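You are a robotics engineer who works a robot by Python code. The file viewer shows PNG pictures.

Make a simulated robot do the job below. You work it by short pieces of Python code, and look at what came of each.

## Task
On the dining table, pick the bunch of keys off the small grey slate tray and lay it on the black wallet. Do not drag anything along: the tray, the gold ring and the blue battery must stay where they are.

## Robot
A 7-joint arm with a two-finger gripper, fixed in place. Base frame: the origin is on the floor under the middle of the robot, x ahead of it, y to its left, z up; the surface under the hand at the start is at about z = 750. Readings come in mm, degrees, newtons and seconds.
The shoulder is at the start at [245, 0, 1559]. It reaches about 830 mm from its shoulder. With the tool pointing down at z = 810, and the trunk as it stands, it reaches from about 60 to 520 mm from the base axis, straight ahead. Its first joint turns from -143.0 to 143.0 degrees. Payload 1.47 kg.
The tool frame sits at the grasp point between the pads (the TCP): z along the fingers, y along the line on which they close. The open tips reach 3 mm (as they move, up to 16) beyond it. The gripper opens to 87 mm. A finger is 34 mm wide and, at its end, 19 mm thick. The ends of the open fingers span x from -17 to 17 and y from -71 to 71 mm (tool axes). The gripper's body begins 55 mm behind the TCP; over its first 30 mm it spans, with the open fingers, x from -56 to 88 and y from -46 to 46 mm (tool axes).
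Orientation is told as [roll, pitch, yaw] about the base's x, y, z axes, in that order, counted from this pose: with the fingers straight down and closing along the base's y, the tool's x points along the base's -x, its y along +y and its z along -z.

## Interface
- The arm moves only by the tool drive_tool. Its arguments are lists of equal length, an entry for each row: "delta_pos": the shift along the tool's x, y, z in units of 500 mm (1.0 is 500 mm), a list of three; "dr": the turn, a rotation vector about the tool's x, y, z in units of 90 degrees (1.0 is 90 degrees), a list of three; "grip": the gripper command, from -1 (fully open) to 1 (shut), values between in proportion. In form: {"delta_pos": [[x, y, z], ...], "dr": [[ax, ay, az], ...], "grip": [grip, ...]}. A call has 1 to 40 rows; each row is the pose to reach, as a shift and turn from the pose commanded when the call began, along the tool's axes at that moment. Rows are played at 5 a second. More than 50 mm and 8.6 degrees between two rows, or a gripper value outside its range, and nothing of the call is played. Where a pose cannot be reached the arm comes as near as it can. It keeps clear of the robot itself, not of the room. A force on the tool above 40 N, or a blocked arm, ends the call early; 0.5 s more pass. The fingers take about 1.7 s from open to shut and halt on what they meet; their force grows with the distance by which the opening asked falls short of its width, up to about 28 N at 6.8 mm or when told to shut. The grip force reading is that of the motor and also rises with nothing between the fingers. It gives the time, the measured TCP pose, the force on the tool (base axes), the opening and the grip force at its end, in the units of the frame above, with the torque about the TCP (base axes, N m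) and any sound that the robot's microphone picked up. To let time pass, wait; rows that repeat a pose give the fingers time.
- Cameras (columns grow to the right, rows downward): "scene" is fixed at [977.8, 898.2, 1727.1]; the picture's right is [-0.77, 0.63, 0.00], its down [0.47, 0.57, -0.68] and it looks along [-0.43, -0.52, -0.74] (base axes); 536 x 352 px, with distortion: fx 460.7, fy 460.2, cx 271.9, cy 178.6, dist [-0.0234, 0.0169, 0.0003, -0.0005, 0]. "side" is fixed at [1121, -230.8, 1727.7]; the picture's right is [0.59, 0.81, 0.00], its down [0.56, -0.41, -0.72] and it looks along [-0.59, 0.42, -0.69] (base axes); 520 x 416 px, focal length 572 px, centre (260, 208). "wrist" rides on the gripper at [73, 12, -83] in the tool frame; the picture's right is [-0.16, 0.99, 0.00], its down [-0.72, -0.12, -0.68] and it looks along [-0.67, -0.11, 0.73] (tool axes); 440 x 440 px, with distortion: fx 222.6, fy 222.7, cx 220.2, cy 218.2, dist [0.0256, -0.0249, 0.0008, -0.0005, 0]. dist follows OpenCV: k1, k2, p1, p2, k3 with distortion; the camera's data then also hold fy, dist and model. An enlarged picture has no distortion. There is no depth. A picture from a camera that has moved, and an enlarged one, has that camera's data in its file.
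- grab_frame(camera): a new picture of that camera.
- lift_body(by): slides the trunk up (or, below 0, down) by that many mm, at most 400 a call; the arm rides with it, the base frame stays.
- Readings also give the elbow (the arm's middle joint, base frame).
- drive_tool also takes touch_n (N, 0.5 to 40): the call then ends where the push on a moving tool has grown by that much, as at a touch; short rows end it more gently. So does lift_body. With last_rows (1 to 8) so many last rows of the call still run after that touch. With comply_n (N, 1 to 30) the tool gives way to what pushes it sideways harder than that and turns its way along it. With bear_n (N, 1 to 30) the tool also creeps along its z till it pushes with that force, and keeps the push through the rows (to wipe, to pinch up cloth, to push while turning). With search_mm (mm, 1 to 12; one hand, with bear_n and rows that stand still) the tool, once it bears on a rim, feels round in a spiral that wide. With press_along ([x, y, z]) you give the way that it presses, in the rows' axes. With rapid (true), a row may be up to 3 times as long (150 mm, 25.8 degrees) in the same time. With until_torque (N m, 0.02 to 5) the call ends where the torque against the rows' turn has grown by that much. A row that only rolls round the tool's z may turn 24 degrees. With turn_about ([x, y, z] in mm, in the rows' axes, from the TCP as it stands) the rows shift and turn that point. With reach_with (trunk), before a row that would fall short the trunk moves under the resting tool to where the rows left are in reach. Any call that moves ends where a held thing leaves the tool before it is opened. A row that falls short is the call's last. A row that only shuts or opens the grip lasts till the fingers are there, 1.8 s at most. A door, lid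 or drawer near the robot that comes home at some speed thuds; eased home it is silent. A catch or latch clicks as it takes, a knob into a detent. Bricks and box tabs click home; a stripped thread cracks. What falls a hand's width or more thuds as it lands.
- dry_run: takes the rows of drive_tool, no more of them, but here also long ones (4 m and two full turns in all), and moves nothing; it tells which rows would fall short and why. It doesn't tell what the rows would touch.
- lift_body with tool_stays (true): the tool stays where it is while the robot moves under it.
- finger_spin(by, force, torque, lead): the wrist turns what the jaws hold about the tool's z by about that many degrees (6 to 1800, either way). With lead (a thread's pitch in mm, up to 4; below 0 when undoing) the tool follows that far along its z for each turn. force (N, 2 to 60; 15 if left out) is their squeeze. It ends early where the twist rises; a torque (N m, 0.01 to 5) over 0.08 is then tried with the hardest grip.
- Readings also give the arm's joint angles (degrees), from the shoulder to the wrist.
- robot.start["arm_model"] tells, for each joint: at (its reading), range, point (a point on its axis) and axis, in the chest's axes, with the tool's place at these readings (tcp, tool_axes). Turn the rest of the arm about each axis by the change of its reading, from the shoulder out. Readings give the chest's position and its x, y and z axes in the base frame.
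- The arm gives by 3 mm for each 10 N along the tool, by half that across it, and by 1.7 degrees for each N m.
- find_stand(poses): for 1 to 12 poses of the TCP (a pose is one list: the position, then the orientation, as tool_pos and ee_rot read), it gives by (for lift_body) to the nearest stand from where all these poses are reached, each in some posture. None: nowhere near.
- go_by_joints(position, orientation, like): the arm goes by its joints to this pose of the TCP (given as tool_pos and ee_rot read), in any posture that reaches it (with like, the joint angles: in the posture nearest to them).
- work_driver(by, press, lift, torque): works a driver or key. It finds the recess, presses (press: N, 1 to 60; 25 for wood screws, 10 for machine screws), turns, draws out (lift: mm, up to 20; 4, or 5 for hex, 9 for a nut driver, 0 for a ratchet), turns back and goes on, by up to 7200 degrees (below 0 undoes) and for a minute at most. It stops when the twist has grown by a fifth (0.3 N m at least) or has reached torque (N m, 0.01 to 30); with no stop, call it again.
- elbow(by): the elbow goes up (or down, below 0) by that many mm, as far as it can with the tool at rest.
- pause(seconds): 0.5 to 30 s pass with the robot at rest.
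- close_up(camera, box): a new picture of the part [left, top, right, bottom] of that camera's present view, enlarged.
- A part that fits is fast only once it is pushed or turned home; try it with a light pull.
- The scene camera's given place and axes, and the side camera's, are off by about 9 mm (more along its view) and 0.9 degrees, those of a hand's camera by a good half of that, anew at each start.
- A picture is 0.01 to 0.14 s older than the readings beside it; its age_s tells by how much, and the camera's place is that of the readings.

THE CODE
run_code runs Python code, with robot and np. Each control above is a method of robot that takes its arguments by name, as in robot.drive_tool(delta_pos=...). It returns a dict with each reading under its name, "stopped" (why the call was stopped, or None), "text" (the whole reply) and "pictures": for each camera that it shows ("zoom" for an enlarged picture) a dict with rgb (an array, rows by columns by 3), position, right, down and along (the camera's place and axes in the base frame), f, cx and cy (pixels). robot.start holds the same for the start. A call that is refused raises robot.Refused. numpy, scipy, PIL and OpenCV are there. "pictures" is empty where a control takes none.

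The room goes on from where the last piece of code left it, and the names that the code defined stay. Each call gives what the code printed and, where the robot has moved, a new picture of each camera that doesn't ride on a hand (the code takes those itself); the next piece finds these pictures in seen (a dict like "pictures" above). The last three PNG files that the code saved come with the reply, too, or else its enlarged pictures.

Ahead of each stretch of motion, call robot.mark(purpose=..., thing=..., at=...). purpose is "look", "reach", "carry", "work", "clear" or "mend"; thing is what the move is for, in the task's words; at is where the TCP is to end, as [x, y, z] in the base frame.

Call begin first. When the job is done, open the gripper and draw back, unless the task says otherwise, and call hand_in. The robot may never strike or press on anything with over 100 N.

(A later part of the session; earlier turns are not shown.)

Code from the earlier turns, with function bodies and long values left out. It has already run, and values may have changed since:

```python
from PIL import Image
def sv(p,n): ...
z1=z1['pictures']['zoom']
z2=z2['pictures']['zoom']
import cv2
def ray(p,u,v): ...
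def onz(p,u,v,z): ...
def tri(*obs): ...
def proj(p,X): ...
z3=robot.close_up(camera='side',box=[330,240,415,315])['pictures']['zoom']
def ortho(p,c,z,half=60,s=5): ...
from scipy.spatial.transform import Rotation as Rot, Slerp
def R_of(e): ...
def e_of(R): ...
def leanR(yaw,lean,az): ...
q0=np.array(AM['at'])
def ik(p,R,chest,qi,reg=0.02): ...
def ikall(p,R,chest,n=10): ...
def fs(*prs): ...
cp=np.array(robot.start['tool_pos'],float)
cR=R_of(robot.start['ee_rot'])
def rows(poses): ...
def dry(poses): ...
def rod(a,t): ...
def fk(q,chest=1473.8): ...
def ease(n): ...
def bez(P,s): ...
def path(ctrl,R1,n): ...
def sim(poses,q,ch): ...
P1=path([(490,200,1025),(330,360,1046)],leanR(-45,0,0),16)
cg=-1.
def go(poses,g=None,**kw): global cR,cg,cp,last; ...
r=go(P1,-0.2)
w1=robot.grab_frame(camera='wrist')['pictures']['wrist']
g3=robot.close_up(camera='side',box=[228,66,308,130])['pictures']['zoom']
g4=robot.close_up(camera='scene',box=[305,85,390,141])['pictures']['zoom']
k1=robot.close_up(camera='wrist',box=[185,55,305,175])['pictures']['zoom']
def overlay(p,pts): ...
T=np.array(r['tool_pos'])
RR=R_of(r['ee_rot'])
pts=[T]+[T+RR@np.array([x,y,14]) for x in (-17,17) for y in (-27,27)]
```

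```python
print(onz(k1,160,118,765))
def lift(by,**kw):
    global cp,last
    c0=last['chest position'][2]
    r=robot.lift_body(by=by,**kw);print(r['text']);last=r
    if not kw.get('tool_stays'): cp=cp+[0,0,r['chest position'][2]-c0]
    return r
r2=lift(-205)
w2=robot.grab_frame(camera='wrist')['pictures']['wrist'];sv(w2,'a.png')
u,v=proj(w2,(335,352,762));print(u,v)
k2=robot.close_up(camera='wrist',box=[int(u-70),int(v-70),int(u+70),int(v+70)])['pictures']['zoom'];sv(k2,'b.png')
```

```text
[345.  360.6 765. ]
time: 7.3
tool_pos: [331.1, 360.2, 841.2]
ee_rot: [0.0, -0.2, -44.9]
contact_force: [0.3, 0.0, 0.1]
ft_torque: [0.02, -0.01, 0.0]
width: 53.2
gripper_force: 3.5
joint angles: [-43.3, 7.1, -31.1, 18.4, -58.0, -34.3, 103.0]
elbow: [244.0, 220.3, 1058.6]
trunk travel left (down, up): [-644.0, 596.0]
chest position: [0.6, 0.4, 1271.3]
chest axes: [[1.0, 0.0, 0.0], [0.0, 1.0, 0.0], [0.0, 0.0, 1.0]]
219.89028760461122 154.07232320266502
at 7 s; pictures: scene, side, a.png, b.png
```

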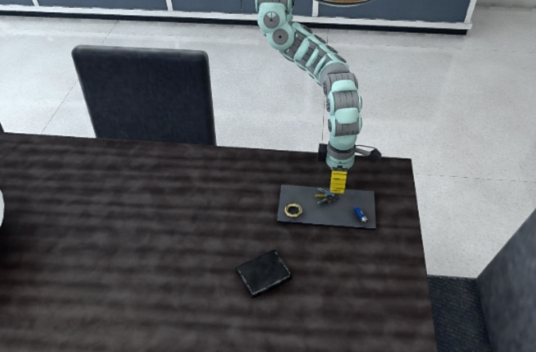

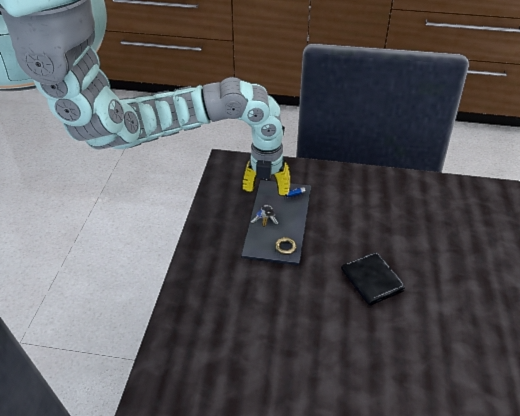

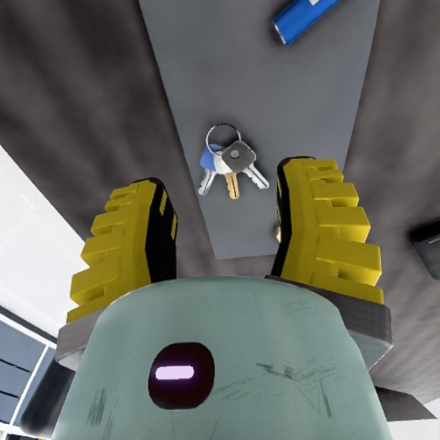

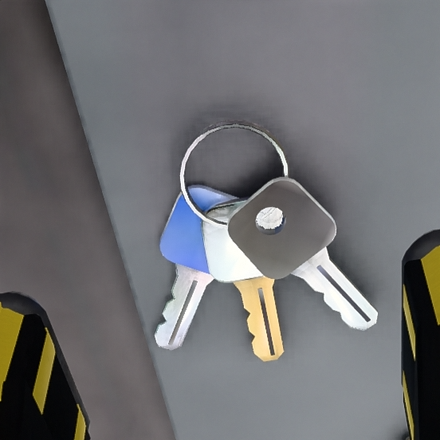

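```python
for k,(a,b) in {'hole':((160,118),(270,219)),'gold':((163,236),(268,360)),'blue':((94,228),(168,348)),'silver':((227,206),(370,325)),'ringtop':((138,51),(236,123))}.items():
    print(k,*tri((k1,*a),(k2,*b)))
print('traycorner',tri((k1,122,427),(w2,216,259)))
Image.fromarray(np.hstack([ortho(k1,(345,352),762),ortho(k2,(345,352),762)])).save('a.png')
f2=robot.close_up(camera='wrist',box=[110,100,340,330])['pictures']['zoom']
T=np.array(r2['tool_pos']);RR=R_of(r2['ee_rot'])
pts=[T]+[T+RR@np.array([x,y,z]) for x in (-17,0,17) for y in (-26.6,26.6) for z in (0,13)]
Image.fromarray(overlay(f2,pts)).resize((880,880),Image.LANCZOS).save('b.png')
g5=robot.close_up(camera='side',box=[218,150,318,230])['pictures']['zoom'];Image.fromarray(overlay(g5,pts)).save('c.png')
g6=robot.close_up(camera='scene',box=[290,155,380,214])['pictures']['zoom']
```

```text
hole [344.9 359.6 762.2] [np.float64(0.7746193400336329), np.float64(0.7746193400336597)]
gold [373.9 323.3 759.3] [np.float64(1.1865413764095143), np.float64(1.1865413764095813)]
blue [347.9 308.4 758. ] [np.float64(0.8244532464841182), np.float64(0.8244532464839947)]
silver [389.4 349.5 758.6] [np.float64(0.5007738952398424), np.float64(0.5007738952398194)]
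ringtop [325.  372.2 758.7] [np.float64(0.6822349137638674), np.float64(0.6822349137638019)]
traycorner (array([416.7, 232.8, 755.1]), [np.float64(0.9590925624015497), np.float64(0.9590925624017013)])
at 7 s; pictures: a.png, b.png, c.png
```

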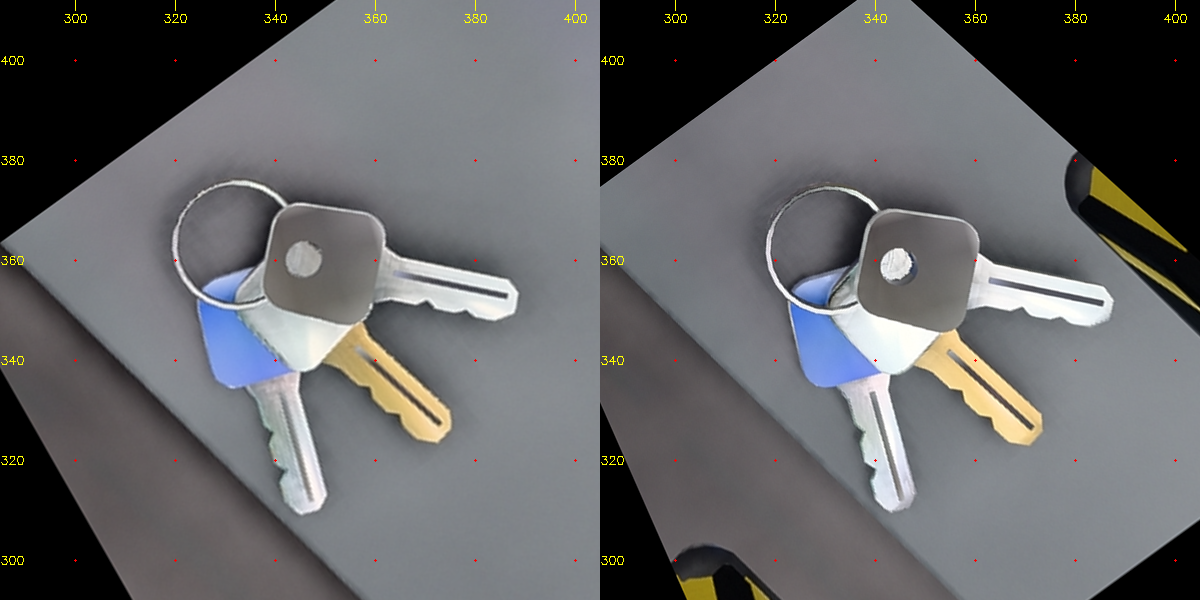

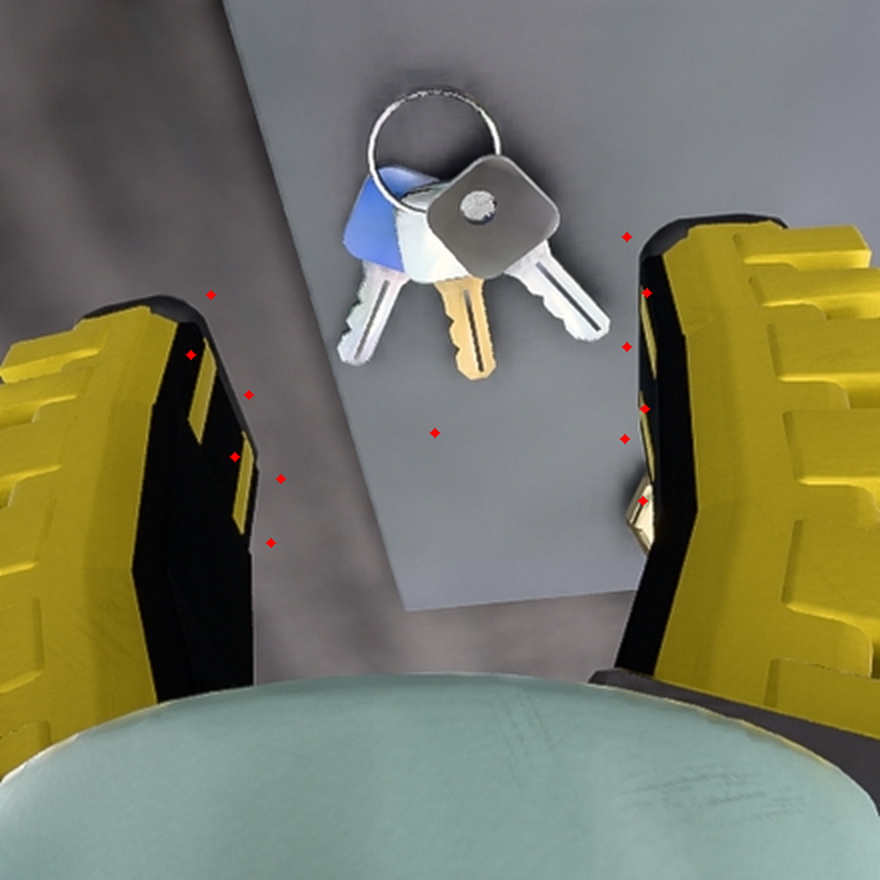

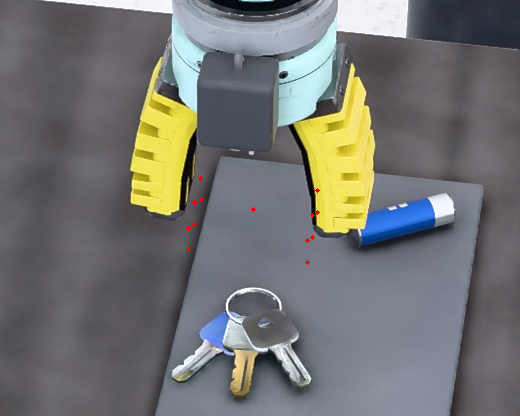

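```python
robot.mark(purpose='reach',thing='bunch of keys',at=[339.5,356,769])
r3=lift(-45)
w3=robot.grab_frame(camera='wrist')['pictures']['wrist']
f3=robot.close_up(camera='wrist',box=[130,110,320,300])['pictures']['zoom']
Image.fromarray(np.asarray(f3['rgb'])).resize((880,880),Image.LANCZOS).save('a.png')
Image.fromarray(np.hstack([ortho(k2,(345,352),760),ortho(f3,(345,352),760)])).save('b.png')
g7=robot.close_up(camera='side',box=[226,170,306,234])['pictures']['zoom'];sv(g7,'c.png');print(cp)
```

```text
time: 8.4
tool_pos: [330.0, 359.4, 796.4]
ee_rot: [0.1, -0.2, -44.9]
contact_force: [-0.7, 0.3, 0.1]
ft_torque: [0.0, -0.04, 0.03]
width: 53.2
gripper_force: 4.2
joint angles: [-43.9, 7.1, -31.1, 18.7, -58.2, -34.6, 102.7]
elbow: [243.2, 221.0, 1011.1]
trunk travel left (down, up): [-599.0, 641.0]
chest position: [-1.5, -0.3, 1222.0]
chest axes: [[1.0, 0.0, 0.0002], [0.0, 1.0, 0.0], [-0.0002, 0.0, 1.0]]
[330.  360.  794.3]
at 8 s; pictures: scene, side, a.png, b.png, c.png
```

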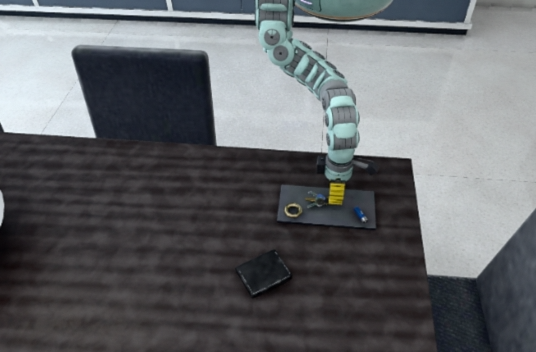

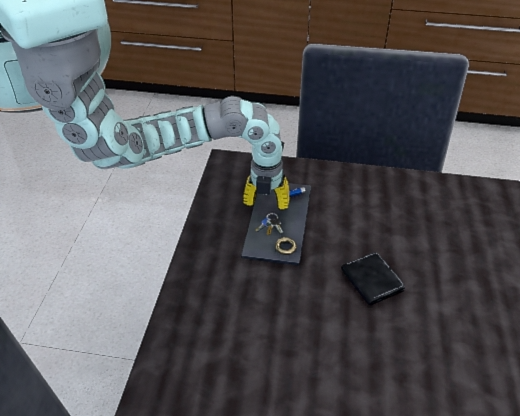

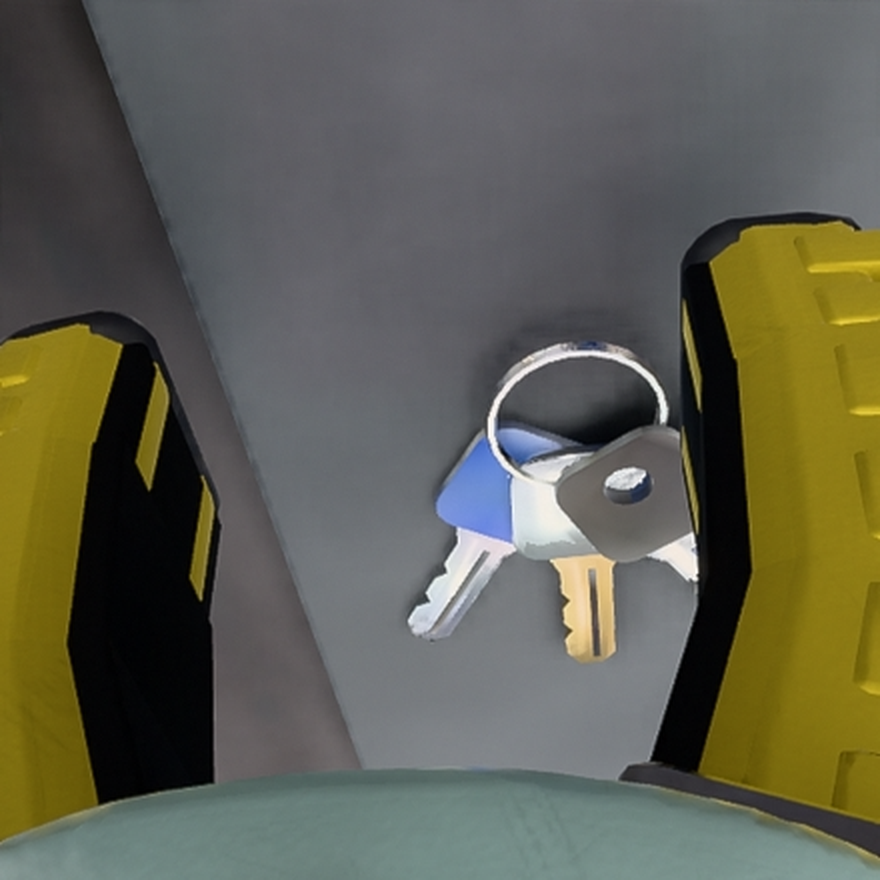

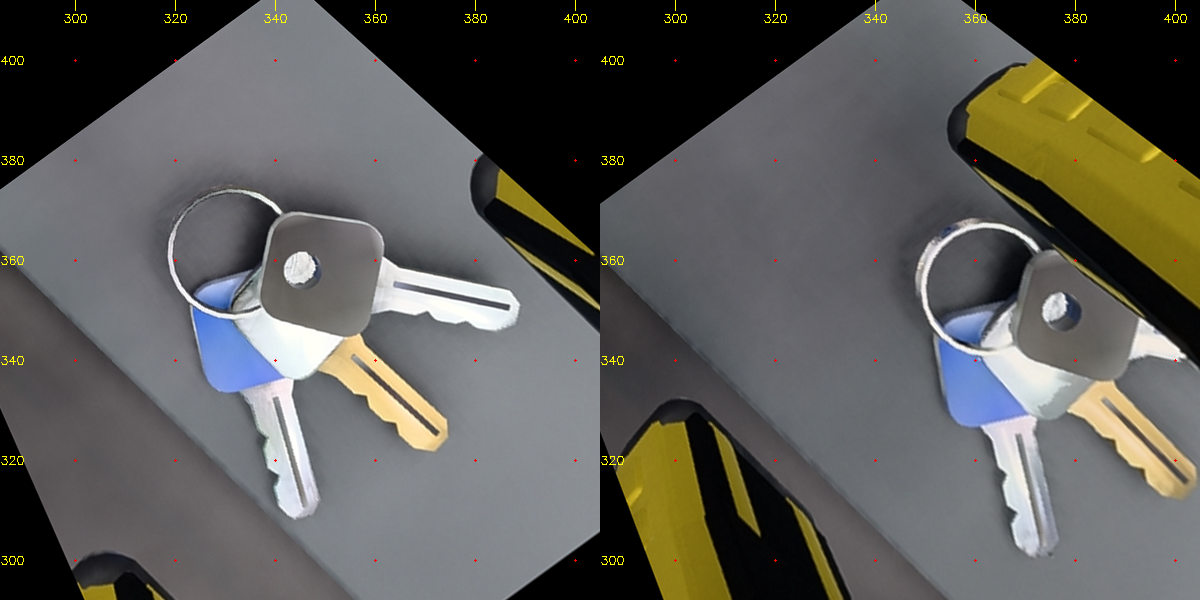

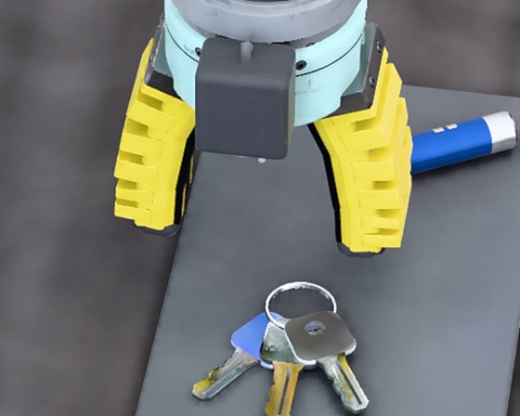

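```python
y1=robot.close_up(camera='side',box=[230,170,330,270])['pictures']['zoom']
y2=robot.close_up(camera='scene',box=[270,165,385,245])['pictures']['zoom']
y3=robot.close_up(camera='side',box=[330,240,415,315])['pictures']['zoom']
f4=robot.close_up(camera='wrist',box=[130,110,320,300])['pictures']['zoom']
Image.fromarray(np.vstack([np.hstack([z1['rgb'],y1['rgb']]),np.hstack([z3['rgb'],y3['rgb']])])).save('a.png')
Image.fromarray(np.hstack([z2['rgb'],y2['rgb']])).save('b.png')
Image.fromarray(np.vstack([np.hstack([ortho(f3,(375,345),760),ortho(f4,(375,345),760)]),np.hstack([ortho(y1,(375,345),762),ortho(y2,(375,345),762)])])).save('c.png')
```

```text
at 8 s; pictures: a.png, b.png, c.png
```

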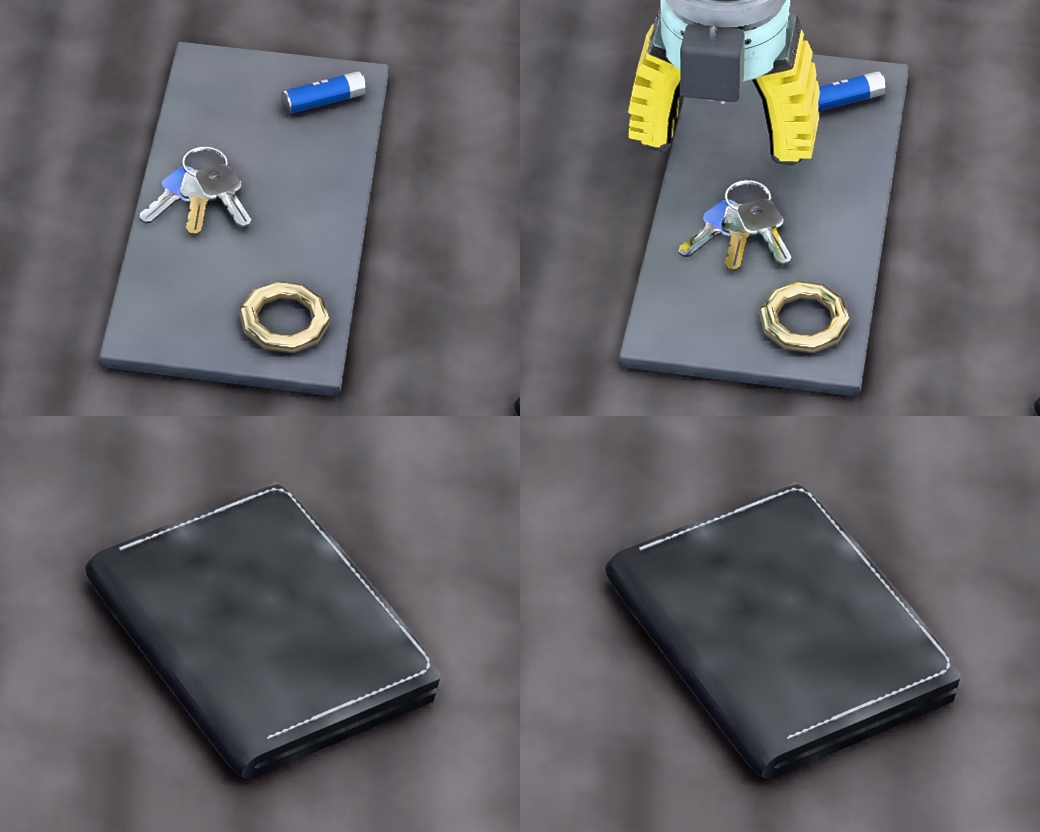

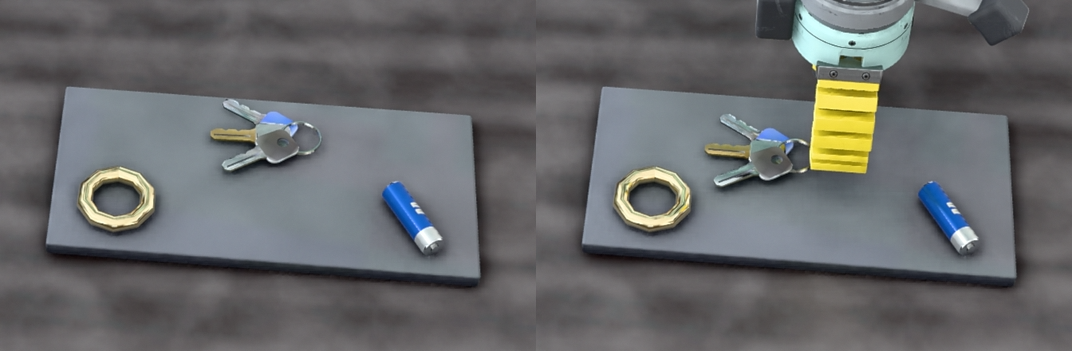

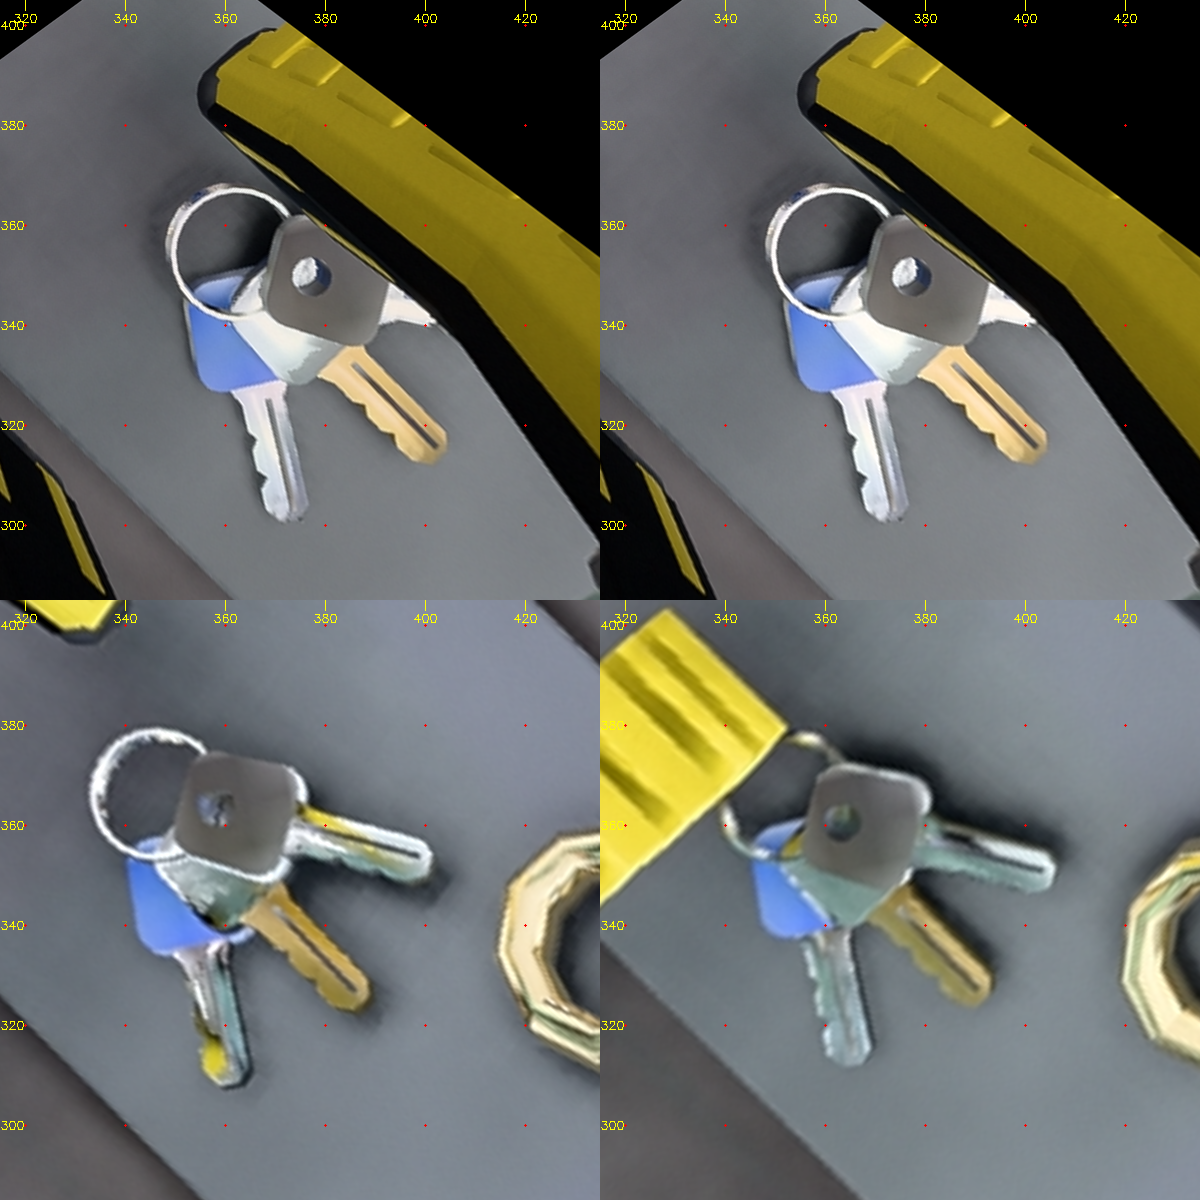

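```python
robot.mark(purpose='reach',thing='bunch of keys',at=[368.7,348.4,769])
Rg=leanR(-48.5,0,0)
r4=go(path([(364,350,793),(368.7,348.8,780)],Rg,6),-0.11)
f5=robot.close_up(camera='wrist',box=[130,110,320,300])['pictures']['zoom']
T=np.array(r4['tool_pos']);RR=R_of(r4['ee_rot'])
pts=[T+RR@np.array([x,y,T[2]-759]) for x in (-15,0,15) for y in (-26,0,26)]
Image.fromarray(overlay(f5,pts)).resize((880,880),Image.LANCZOS).save('a.png')
Image.fromarray(np.hstack([ortho(f4,(375,345),760),ortho(f5,(375,345),760)])).save('b.png')
g8=robot.close_up(camera='side',box=[232,180,312,244])['pictures']['zoom'];sv(g8,'c.png')
```

```text
time: 10.0
tool_pos: [369.8, 348.6, 783.4]
ee_rot: [0.0, -0.4, -48.2]
contact_force: [0.3, 1.3, -0.1]
ft_torque: [0.01, 0.0, -0.01]
width: 49.9
gripper_force: 3.9
joint angles: [-38.4, 7.3, -28.9, 18.2, -53.7, -34.1, 101.3]
elbow: [272.4, 218.5, 1002.2]
joints allow a turn about the tool's z of: [70.0, -280.0]
trunk travel left (down, up): [-599.0, 641.0]
chest position: [-1.6, -0.3, 1222.0]
chest axes: [[1.0, 0.0, 0.0001], [0.0, 1.0, 0.0], [-0.0001, 0.0, 1.0]]
at 10 s; pictures: scene, side, a.png, b.png, c.png
```

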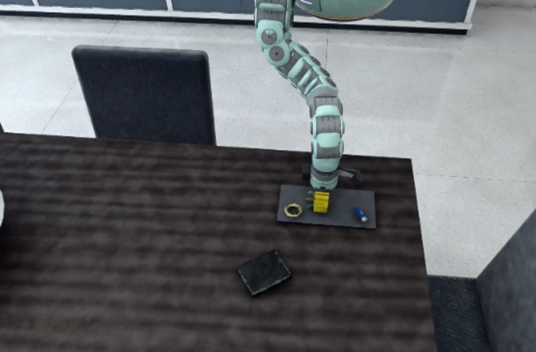

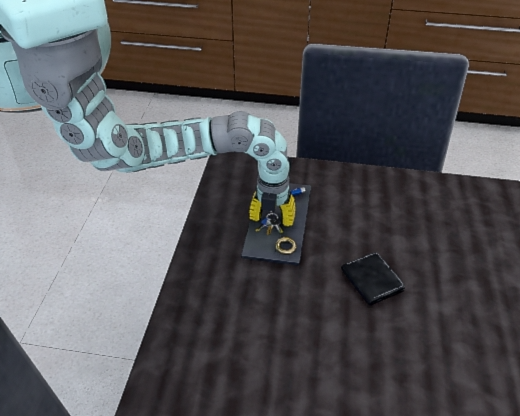

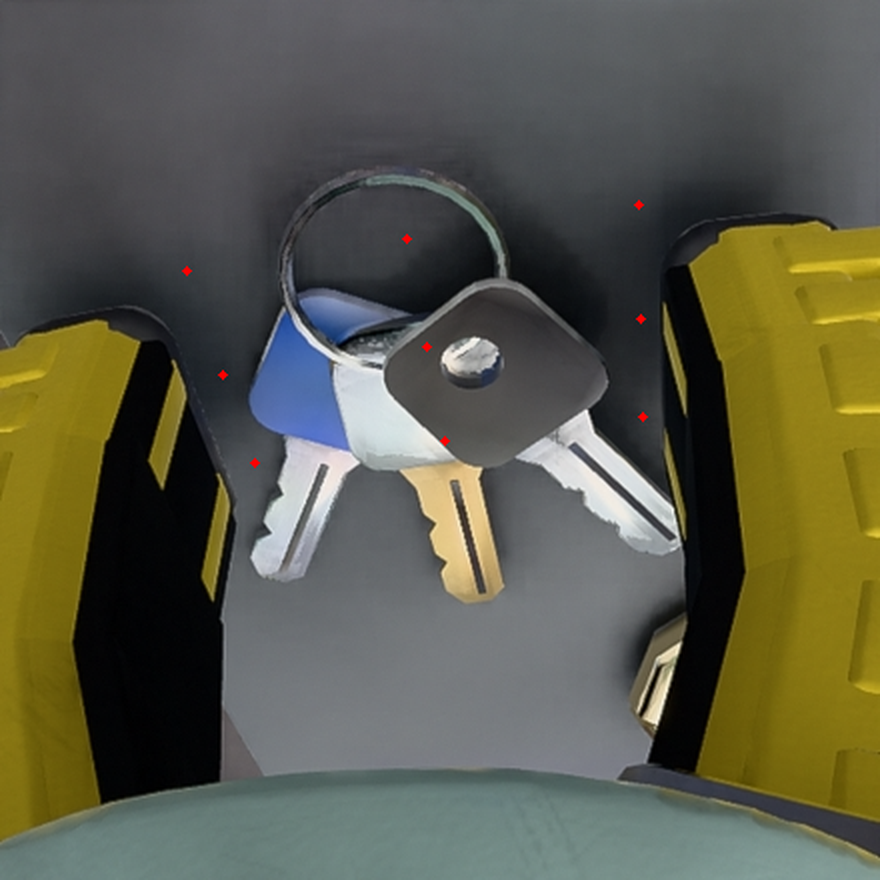

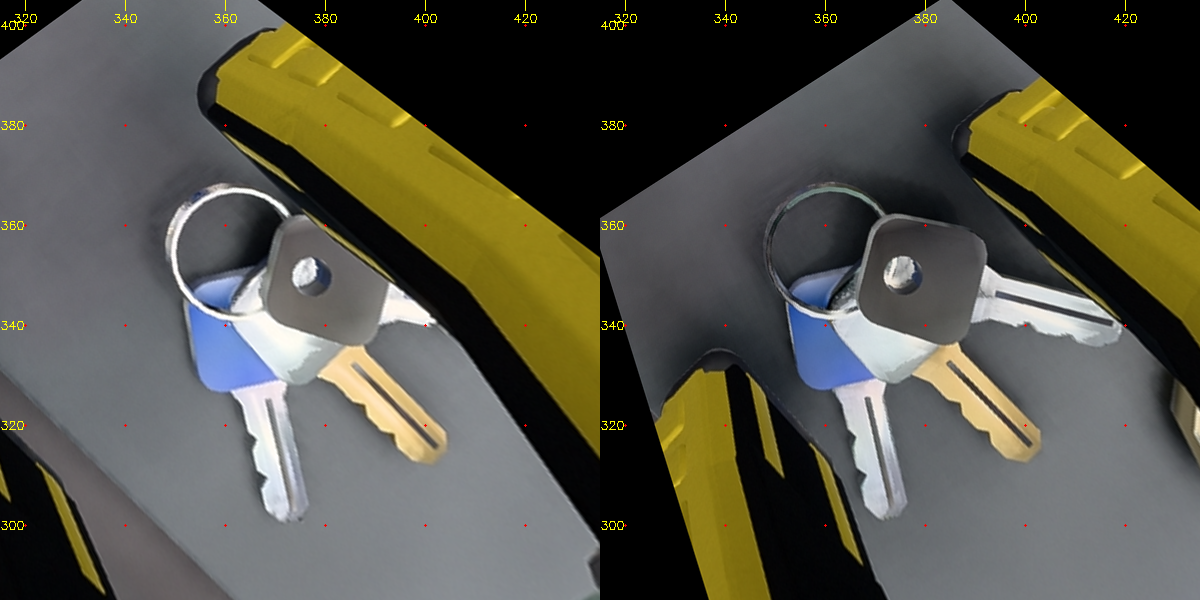

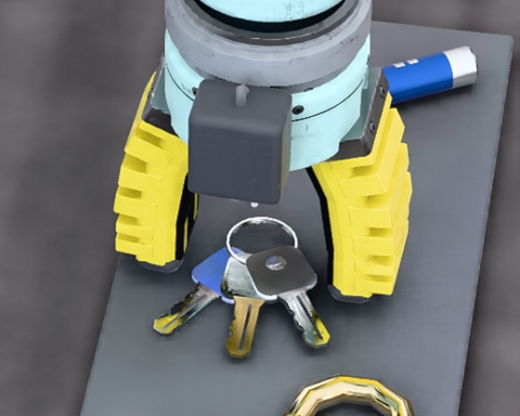

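```python
zs=[777.5,775,772.5,770.5]+list(np.arange(769.5,758,-0.8))
r5=go([((368.7,348.8,z),Rg) for z in zs],touch_n=2.5)
f6=robot.close_up(camera='wrist',box=[130,110,320,300])['pictures']['zoom']
Image.fromarray(np.asarray(f6['rgb'])).resize((880,880),Image.LANCZOS).save('a.png')
g9=robot.close_up(camera='side',box=[232,180,312,244])['pictures']['zoom'];sv(g9,'b.png')
```

```text
time: 11.4
tool_pos: [370.3, 349.7, 775.1]
ee_rot: [0.1, -0.3, -48.2]
contact_force: [0.4, -0.1, 0.5]
ft_torque: [0.01, -0.04, 0.03]
width: 48.8
gripper_force: 3.6
joint angles: [-37.8, 7.2, -28.6, 17.8, -52.9, -33.6, 101.9]
elbow: [273.7, 218.9, 993.5]
joints allow a turn about the tool's z of: [70.0, -300.0]
trunk travel left (down, up): [-597.0, 643.0]
chest position: [-1.5, -0.2, 1222.0]
chest axes: [[1.0, 0.0, 0.0001], [0.0, 1.0, 0.0001], [-0.0001, -0.0001, 1.0]]
stopped in row 5: the force on the tool changed by as much as was asked; the commanded pose now lies on the row's line, as far along as the tool got
at 11 s; pictures: scene, side, a.png, b.png
```

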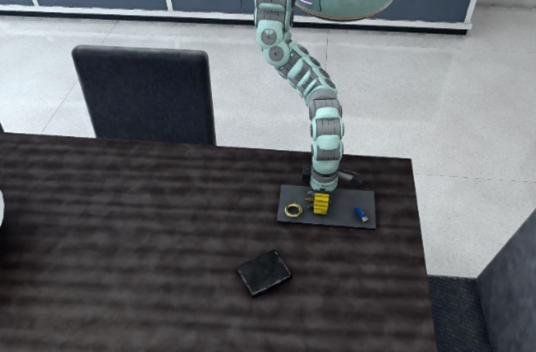

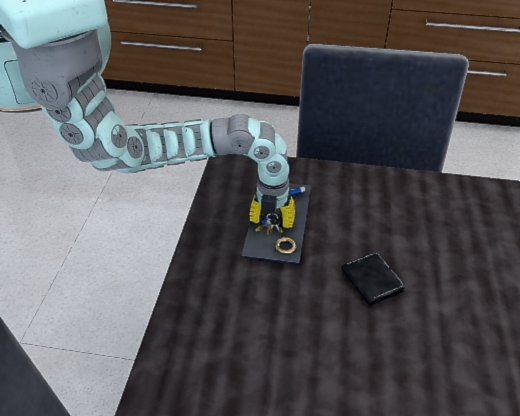

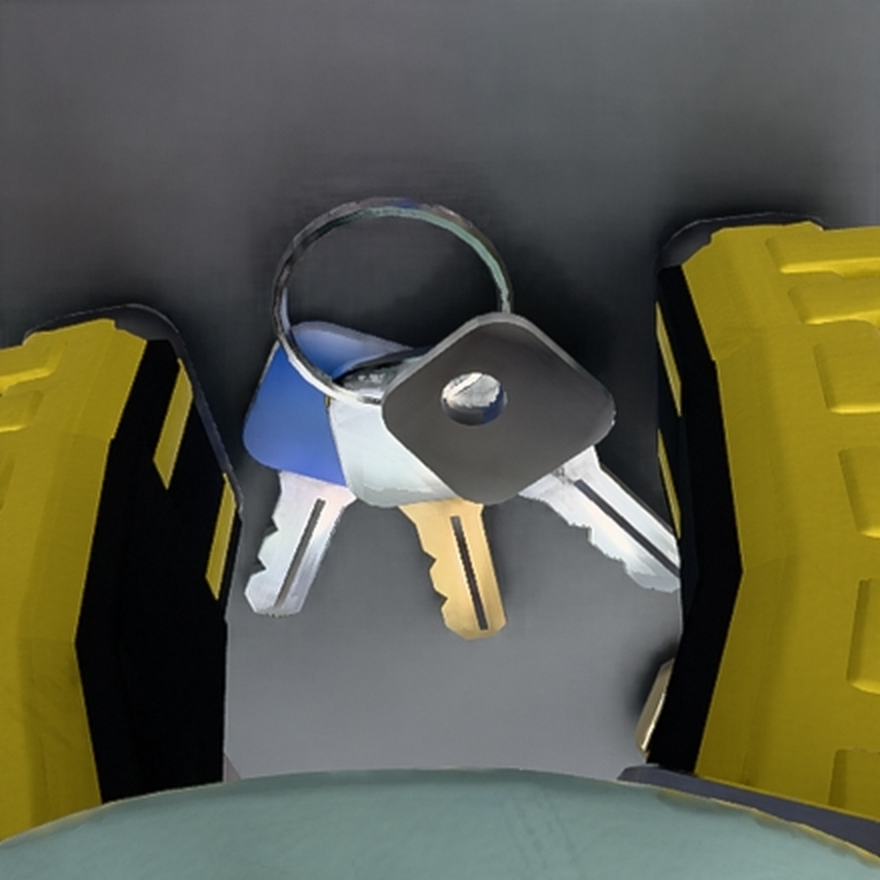

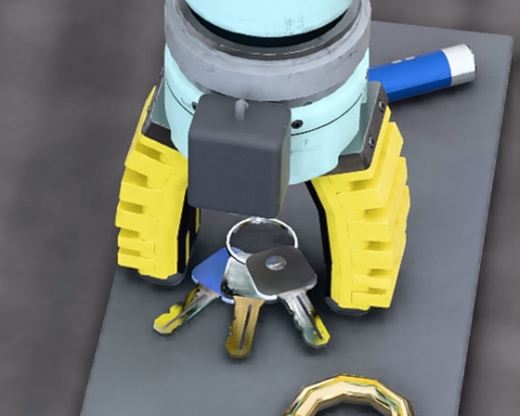

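```python
h=lambda p,u,v:(p,(u-0.5)/2,(v-0.5)/2)
print('hole',tri(h(f3,627,485),h(f5,472,363),h(f6,474,398),(k2,270,219)))
print('goldgroove',tri(h(f3,595,656),h(f5,482,594),h(f6,483,630),(k2,272,355)))
print('bluegroove',tri(h(f3,432,632),h(f5,283,572),h(f6,278,606),(k2,170,345)))
print('bluegroove2',tri(h(f3,486,552),h(f5,325,464),h(f6,320,499),(k2,194,281)))
print('ringtop',tri(h(f3,585,353),h(f5,390,180),h(f6,388,211)))
g10=robot.close_up(camera='side',box=[244,198,300,240])['pictures']['zoom']
g11=robot.close_up(camera='scene',box=[296,186,346,219])['pictures']['zoom']
Image.fromarray(np.asarray(g10['rgb'])).resize((1040,832),Image.LANCZOS).save('a.png')
Image.fromarray(np.asarray(g11['rgb'])).resize((1072,704),Image.LANCZOS).save('b.png')
f7=robot.close_up(camera='wrist',box=[145,165,215,235])['pictures']['zoom']
f8=robot.close_up(camera='wrist',box=[235,150,315,230])['pictures']['zoom']
br=lambda p:(255*(np.asarray(p['rgb'])/255.)**0.5).astype(np.uint8)
Image.fromarray(np.hstack([br(f7),br(f8)])).resize((1320,660),Image.LANCZOS).save('c.png')
```

```text
hole (array([344.2, 377.3, 807.9]), [np.float64(2.8753772505538007), np.float64(9.723572220814996), np.float64(8.611263858430405), np.float64(15.519713529156665)])
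goldgroove (array([365.4, 350.4, 799.7]), [np.float64(1.850998841705159), np.float64(8.074958603058812), np.float64(6.9538569377987365), np.float64(13.26823513986008)])
bluegroove (array([355.3, 326.6, 782.9]), [np.float64(1.3947279952066314), np.float64(8.256882443996378), np.float64(7.654247592578499), np.float64(16.80559293565703)])
bluegroove2 (array([348.4, 348.5, 788.8]), [np.float64(0.7981377543853201), np.float64(9.003310228182961), np.float64(8.311187276915478), np.float64(17.355868154072322)])
ringtop (array([354.1, 365. , 761.2]), [np.float64(0.04416920323246057), np.float64(0.48080499310068514), np.float64(0.4647600977920029)])
at 11 s; pictures: a.png, b.png, c.png
```

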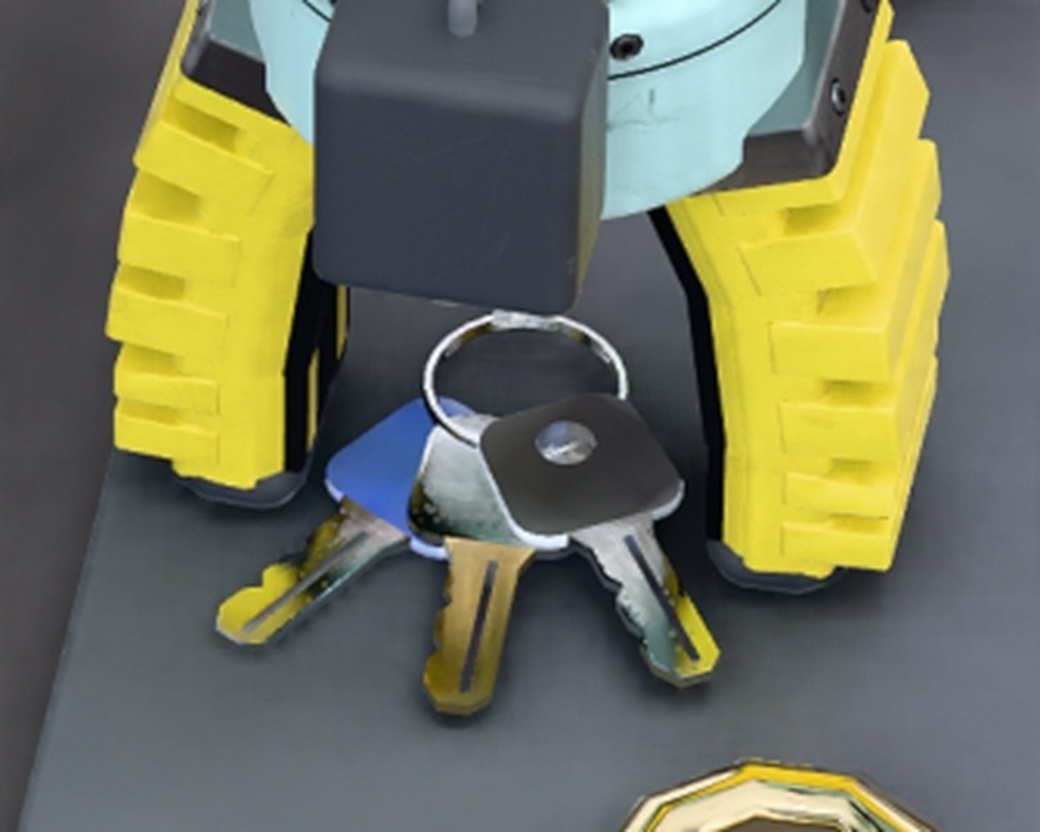

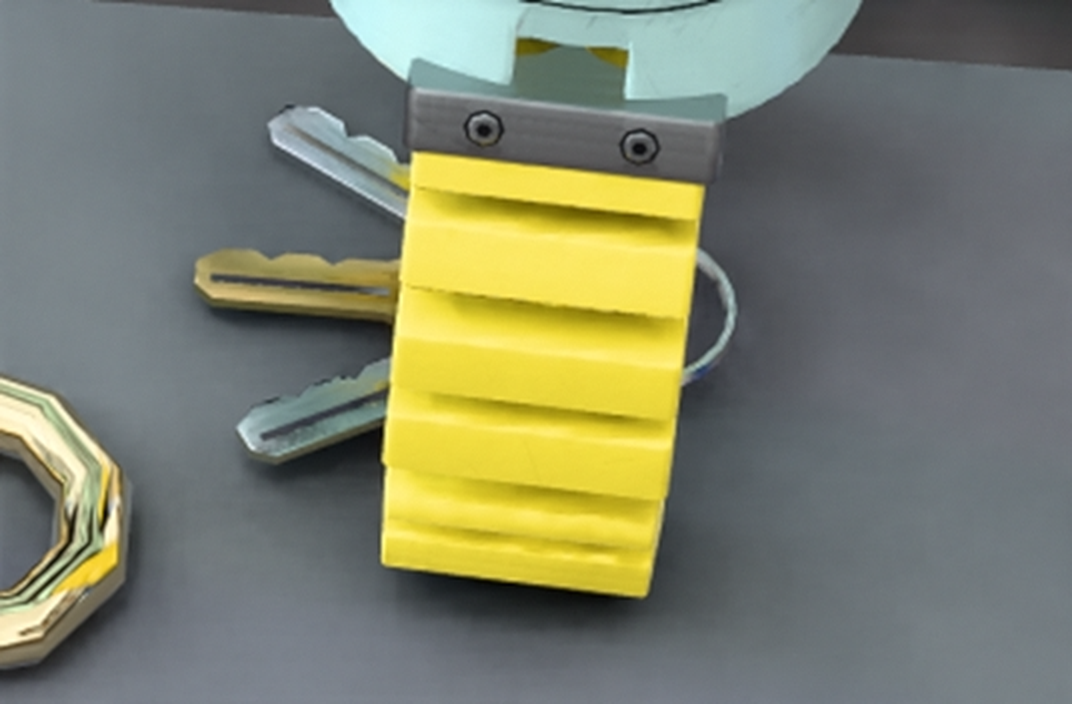

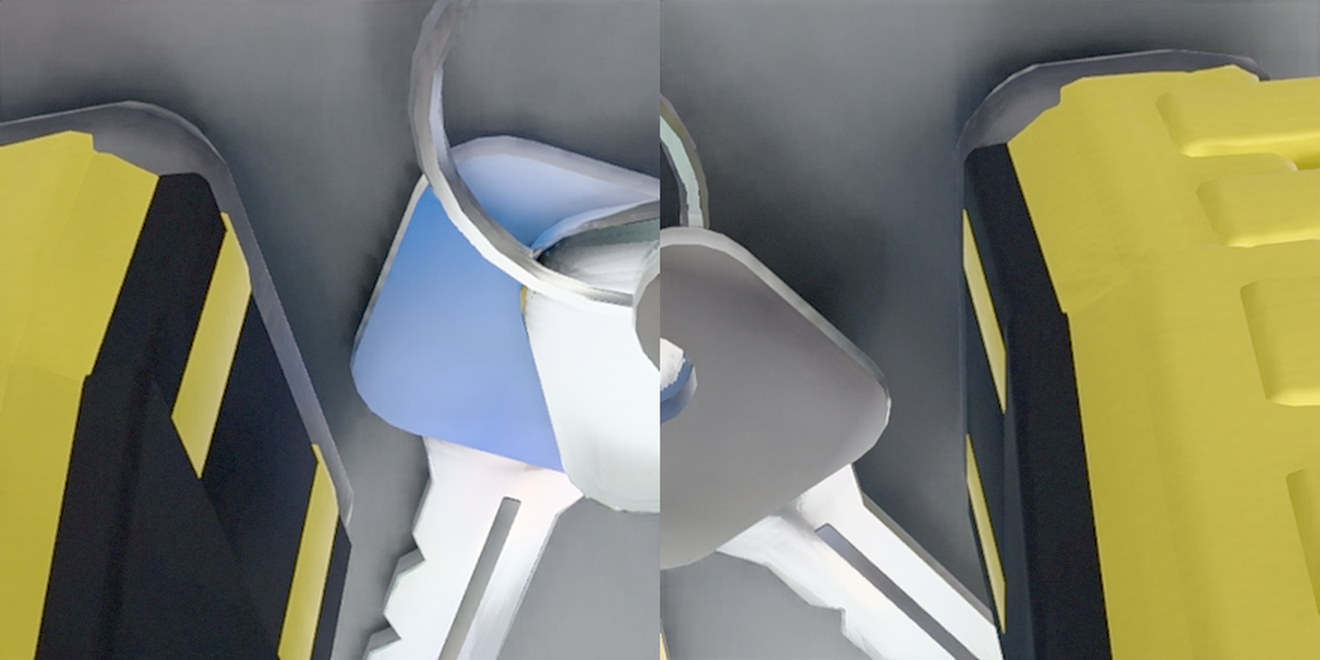

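```python
print('hole',tri(h(f3,627,485),h(f5,472,363),h(f6,474,398)))
G=tri(h(f3,595,656),h(f5,482,594),h(f6,483,630));print('goldgroove',G)
B=tri(h(f3,432,632),h(f5,283,572),h(f6,278,606));print('bluegroove',B)
B2=tri(h(f3,486,552),h(f5,325,464),h(f6,320,499));print('bluegroove2',B2)
# shift side camera so that it agrees with the wrist on the keys
off=[]
for X,uv in ((G[0],(464,692)),(B[0],(245,630)),(B2[0],(366,534))):
    o,d=ray(*h(g10,*uv));v=X-o;off.append(v-d*(v@d))
print(off);gs=dict(g10);gs['position']=g10['position']+np.mean(off,0)
print('left nail far corner top',tri(h(gs,303,472),(f7,349/1.5,535/1.5)))
print('side cam at z757', onz(*h(gs,262,507),757), onz(*h(gs,760,590),757))
T=np.array(r5['tool_pos']);RR=R_of(r5['ee_rot'])
for z in (755,757,759,761,763): print(z,RR.T@(onz(*h(gs,262,507),z)-T),RR.T@(onz(*h(gs,770,590),z)-T),RR.T@(onz(f7,120/1.5,101/1.5,z)-T),RR.T@(onz(f8,440/1.5,58/1.5,z)-T))
```

```text
hole (array([373.3, 352.5, 765.1]), [np.float64(0.1548584731072643), np.float64(0.3729381696843656), np.float64(0.5043313674554365)])
goldgroove (array([398.5, 318.6, 763.9]), [np.float64(0.0660697217105028), np.float64(0.4957659101261849), np.float64(0.4746414633644316)])
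bluegroove (array([373.1, 304. , 760.7]), [np.float64(0.0844017786392934), np.float64(0.3875967620742791), np.float64(0.3063465391835056)])
bluegroove2 (array([367.9, 326. , 761.1]), [np.float64(0.08900006394543256), np.float64(0.5141076160401125), np.float64(0.4276047169775905)])
[array([ 5.8, -3.5, -6.4]), array([ 6.8, -3.5, -7.3]), array([ 6.2, -3.7, -7.1])]
left nail far corner top (array([358.9, 322.7, 767.1]), [np.float64(0.10658532110478292), np.float64(0.10658532110476686)])
side cam at z757 [352.8 320.7 757. ] [401.8 363.2 757. ]
755 [ -7.9 -32.8  20.1] [-8.6 33.4 20.2] [ 12.1 -34.8  20. ] [11.9 34.3 20.1]
757 [ -9.9 -32.4  18.1] [-10.6  33.7  18.2] [ 13.2 -34.   18. ] [13.1 33.8 18.1]
759 [-11.8 -31.9  16.1] [-12.5  34.   16.2] [ 14.3 -33.1  16. ] [14.2 33.3 16.1]
761 [-13.7 -31.5  14.1] [-14.5  34.3  14.2] [ 15.5 -32.3  14. ] [15.3 32.8 14.1]
763 [-15.7 -31.1  12.1] [-16.4  34.6  12.2] [ 16.6 -31.4  12. ] [16.5 32.3 12.1]
at 11 s; pictures: none, as the robot has not moved
```

```python
r6=go([(cp,cR)]*5,bear_n=2.5)
f9=robot.close_up(camera='wrist',box=[130,110,320,300])['pictures']['zoom']
Image.fromarray(br(f9)).resize((880,880),Image.LANCZOS).save('a.png')
```

```text
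time: 12.5
tool_pos: [370.1, 350.1, 775.0]
ee_rot: [0.1, -0.3, -48.3]
contact_force: [0.4, -0.6, 2.5]
mean force: [0.38, -0.87, 2.17]
ft_torque: [0.03, -0.01, -0.04]
width: 49.1
gripper_force: 4.6
joint angles: [-37.7, 7.2, -28.6, 17.7, -52.9, -33.6, 102.2]
elbow: [273.7, 218.9, 993.5]
joints allow a turn about the tool's z of: [70.0, -270.0]
trunk travel left (down, up): [-597.0, 643.0]
chest position: [-1.4, -0.3, 1222.0]
chest axes: [[1.0, 0.0, 0.0003], [0.0, 1.0, -0.0001], [-0.0003, 0.0001, 1.0]]
at 13 s; pictures: scene, side, a.png
```

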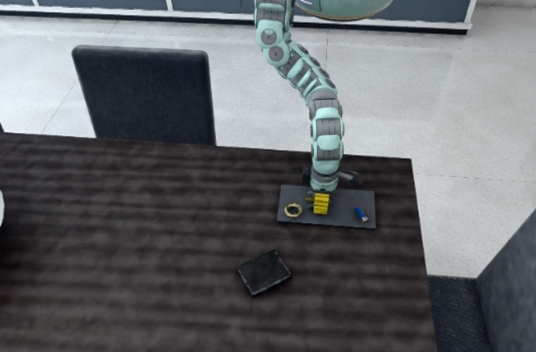

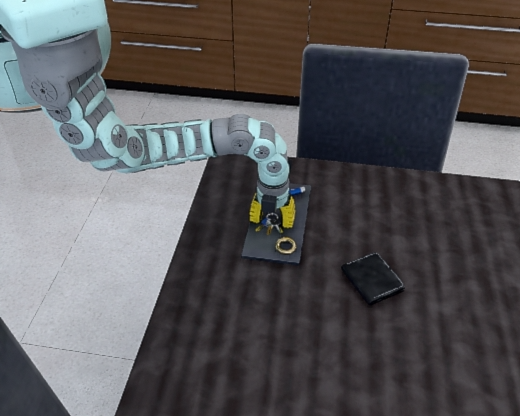

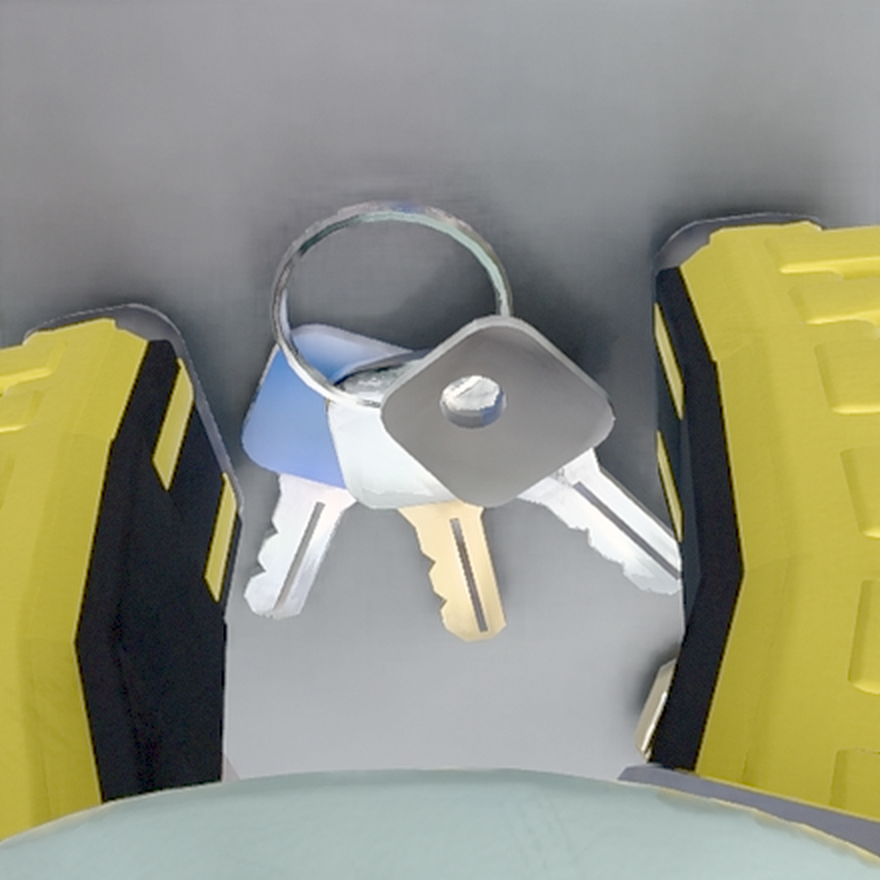

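```python
r7=go([(cp,cR)]*4,[0.0,0.12,0.24,0.24],bear_n=2)
f10=robot.close_up(camera='wrist',box=[130,110,320,300])['pictures']['zoom']
Image.fromarray(br(f10)).resize((880,880),Image.LANCZOS).save('a.png')
g12=robot.close_up(camera='side',box=[244,198,300,240])['pictures']['zoom']
Image.fromarray(np.asarray(g12['rgb'])).resize((1040,832),Image.LANCZOS).save('b.png')
```

```text
time: 14.5
tool_pos: [369.2, 348.0, 777.7]
ee_rot: [-0.6, -0.2, -48.1]
contact_force: [0.4, -0.6, 1.4]
mean force: [0.33, -0.05, 5.11]
ft_torque: [-0.06, 0.04, 0.04]
width: 32.3
gripper_force: 8.0
joint angles: [-37.9, 7.3, -28.7, 17.9, -53.1, -34.0, 101.9]
elbow: [273.1, 219.3, 998.1]
joints allow a turn about the tool's z of: [70.0, -270.0]
trunk travel left (down, up): [-597.0, 643.0]
chest position: [-1.5, -0.3, 1221.9]
chest axes: [[1.0, 0.0, 0.0001], [0.0, 1.0, 0.0], [-0.0001, 0.0, 1.0]]
stopped in row 4: the held thing left the tool; the commanded pose is now the measured one
at 14 s; pictures: scene, side, a.png, b.png
```

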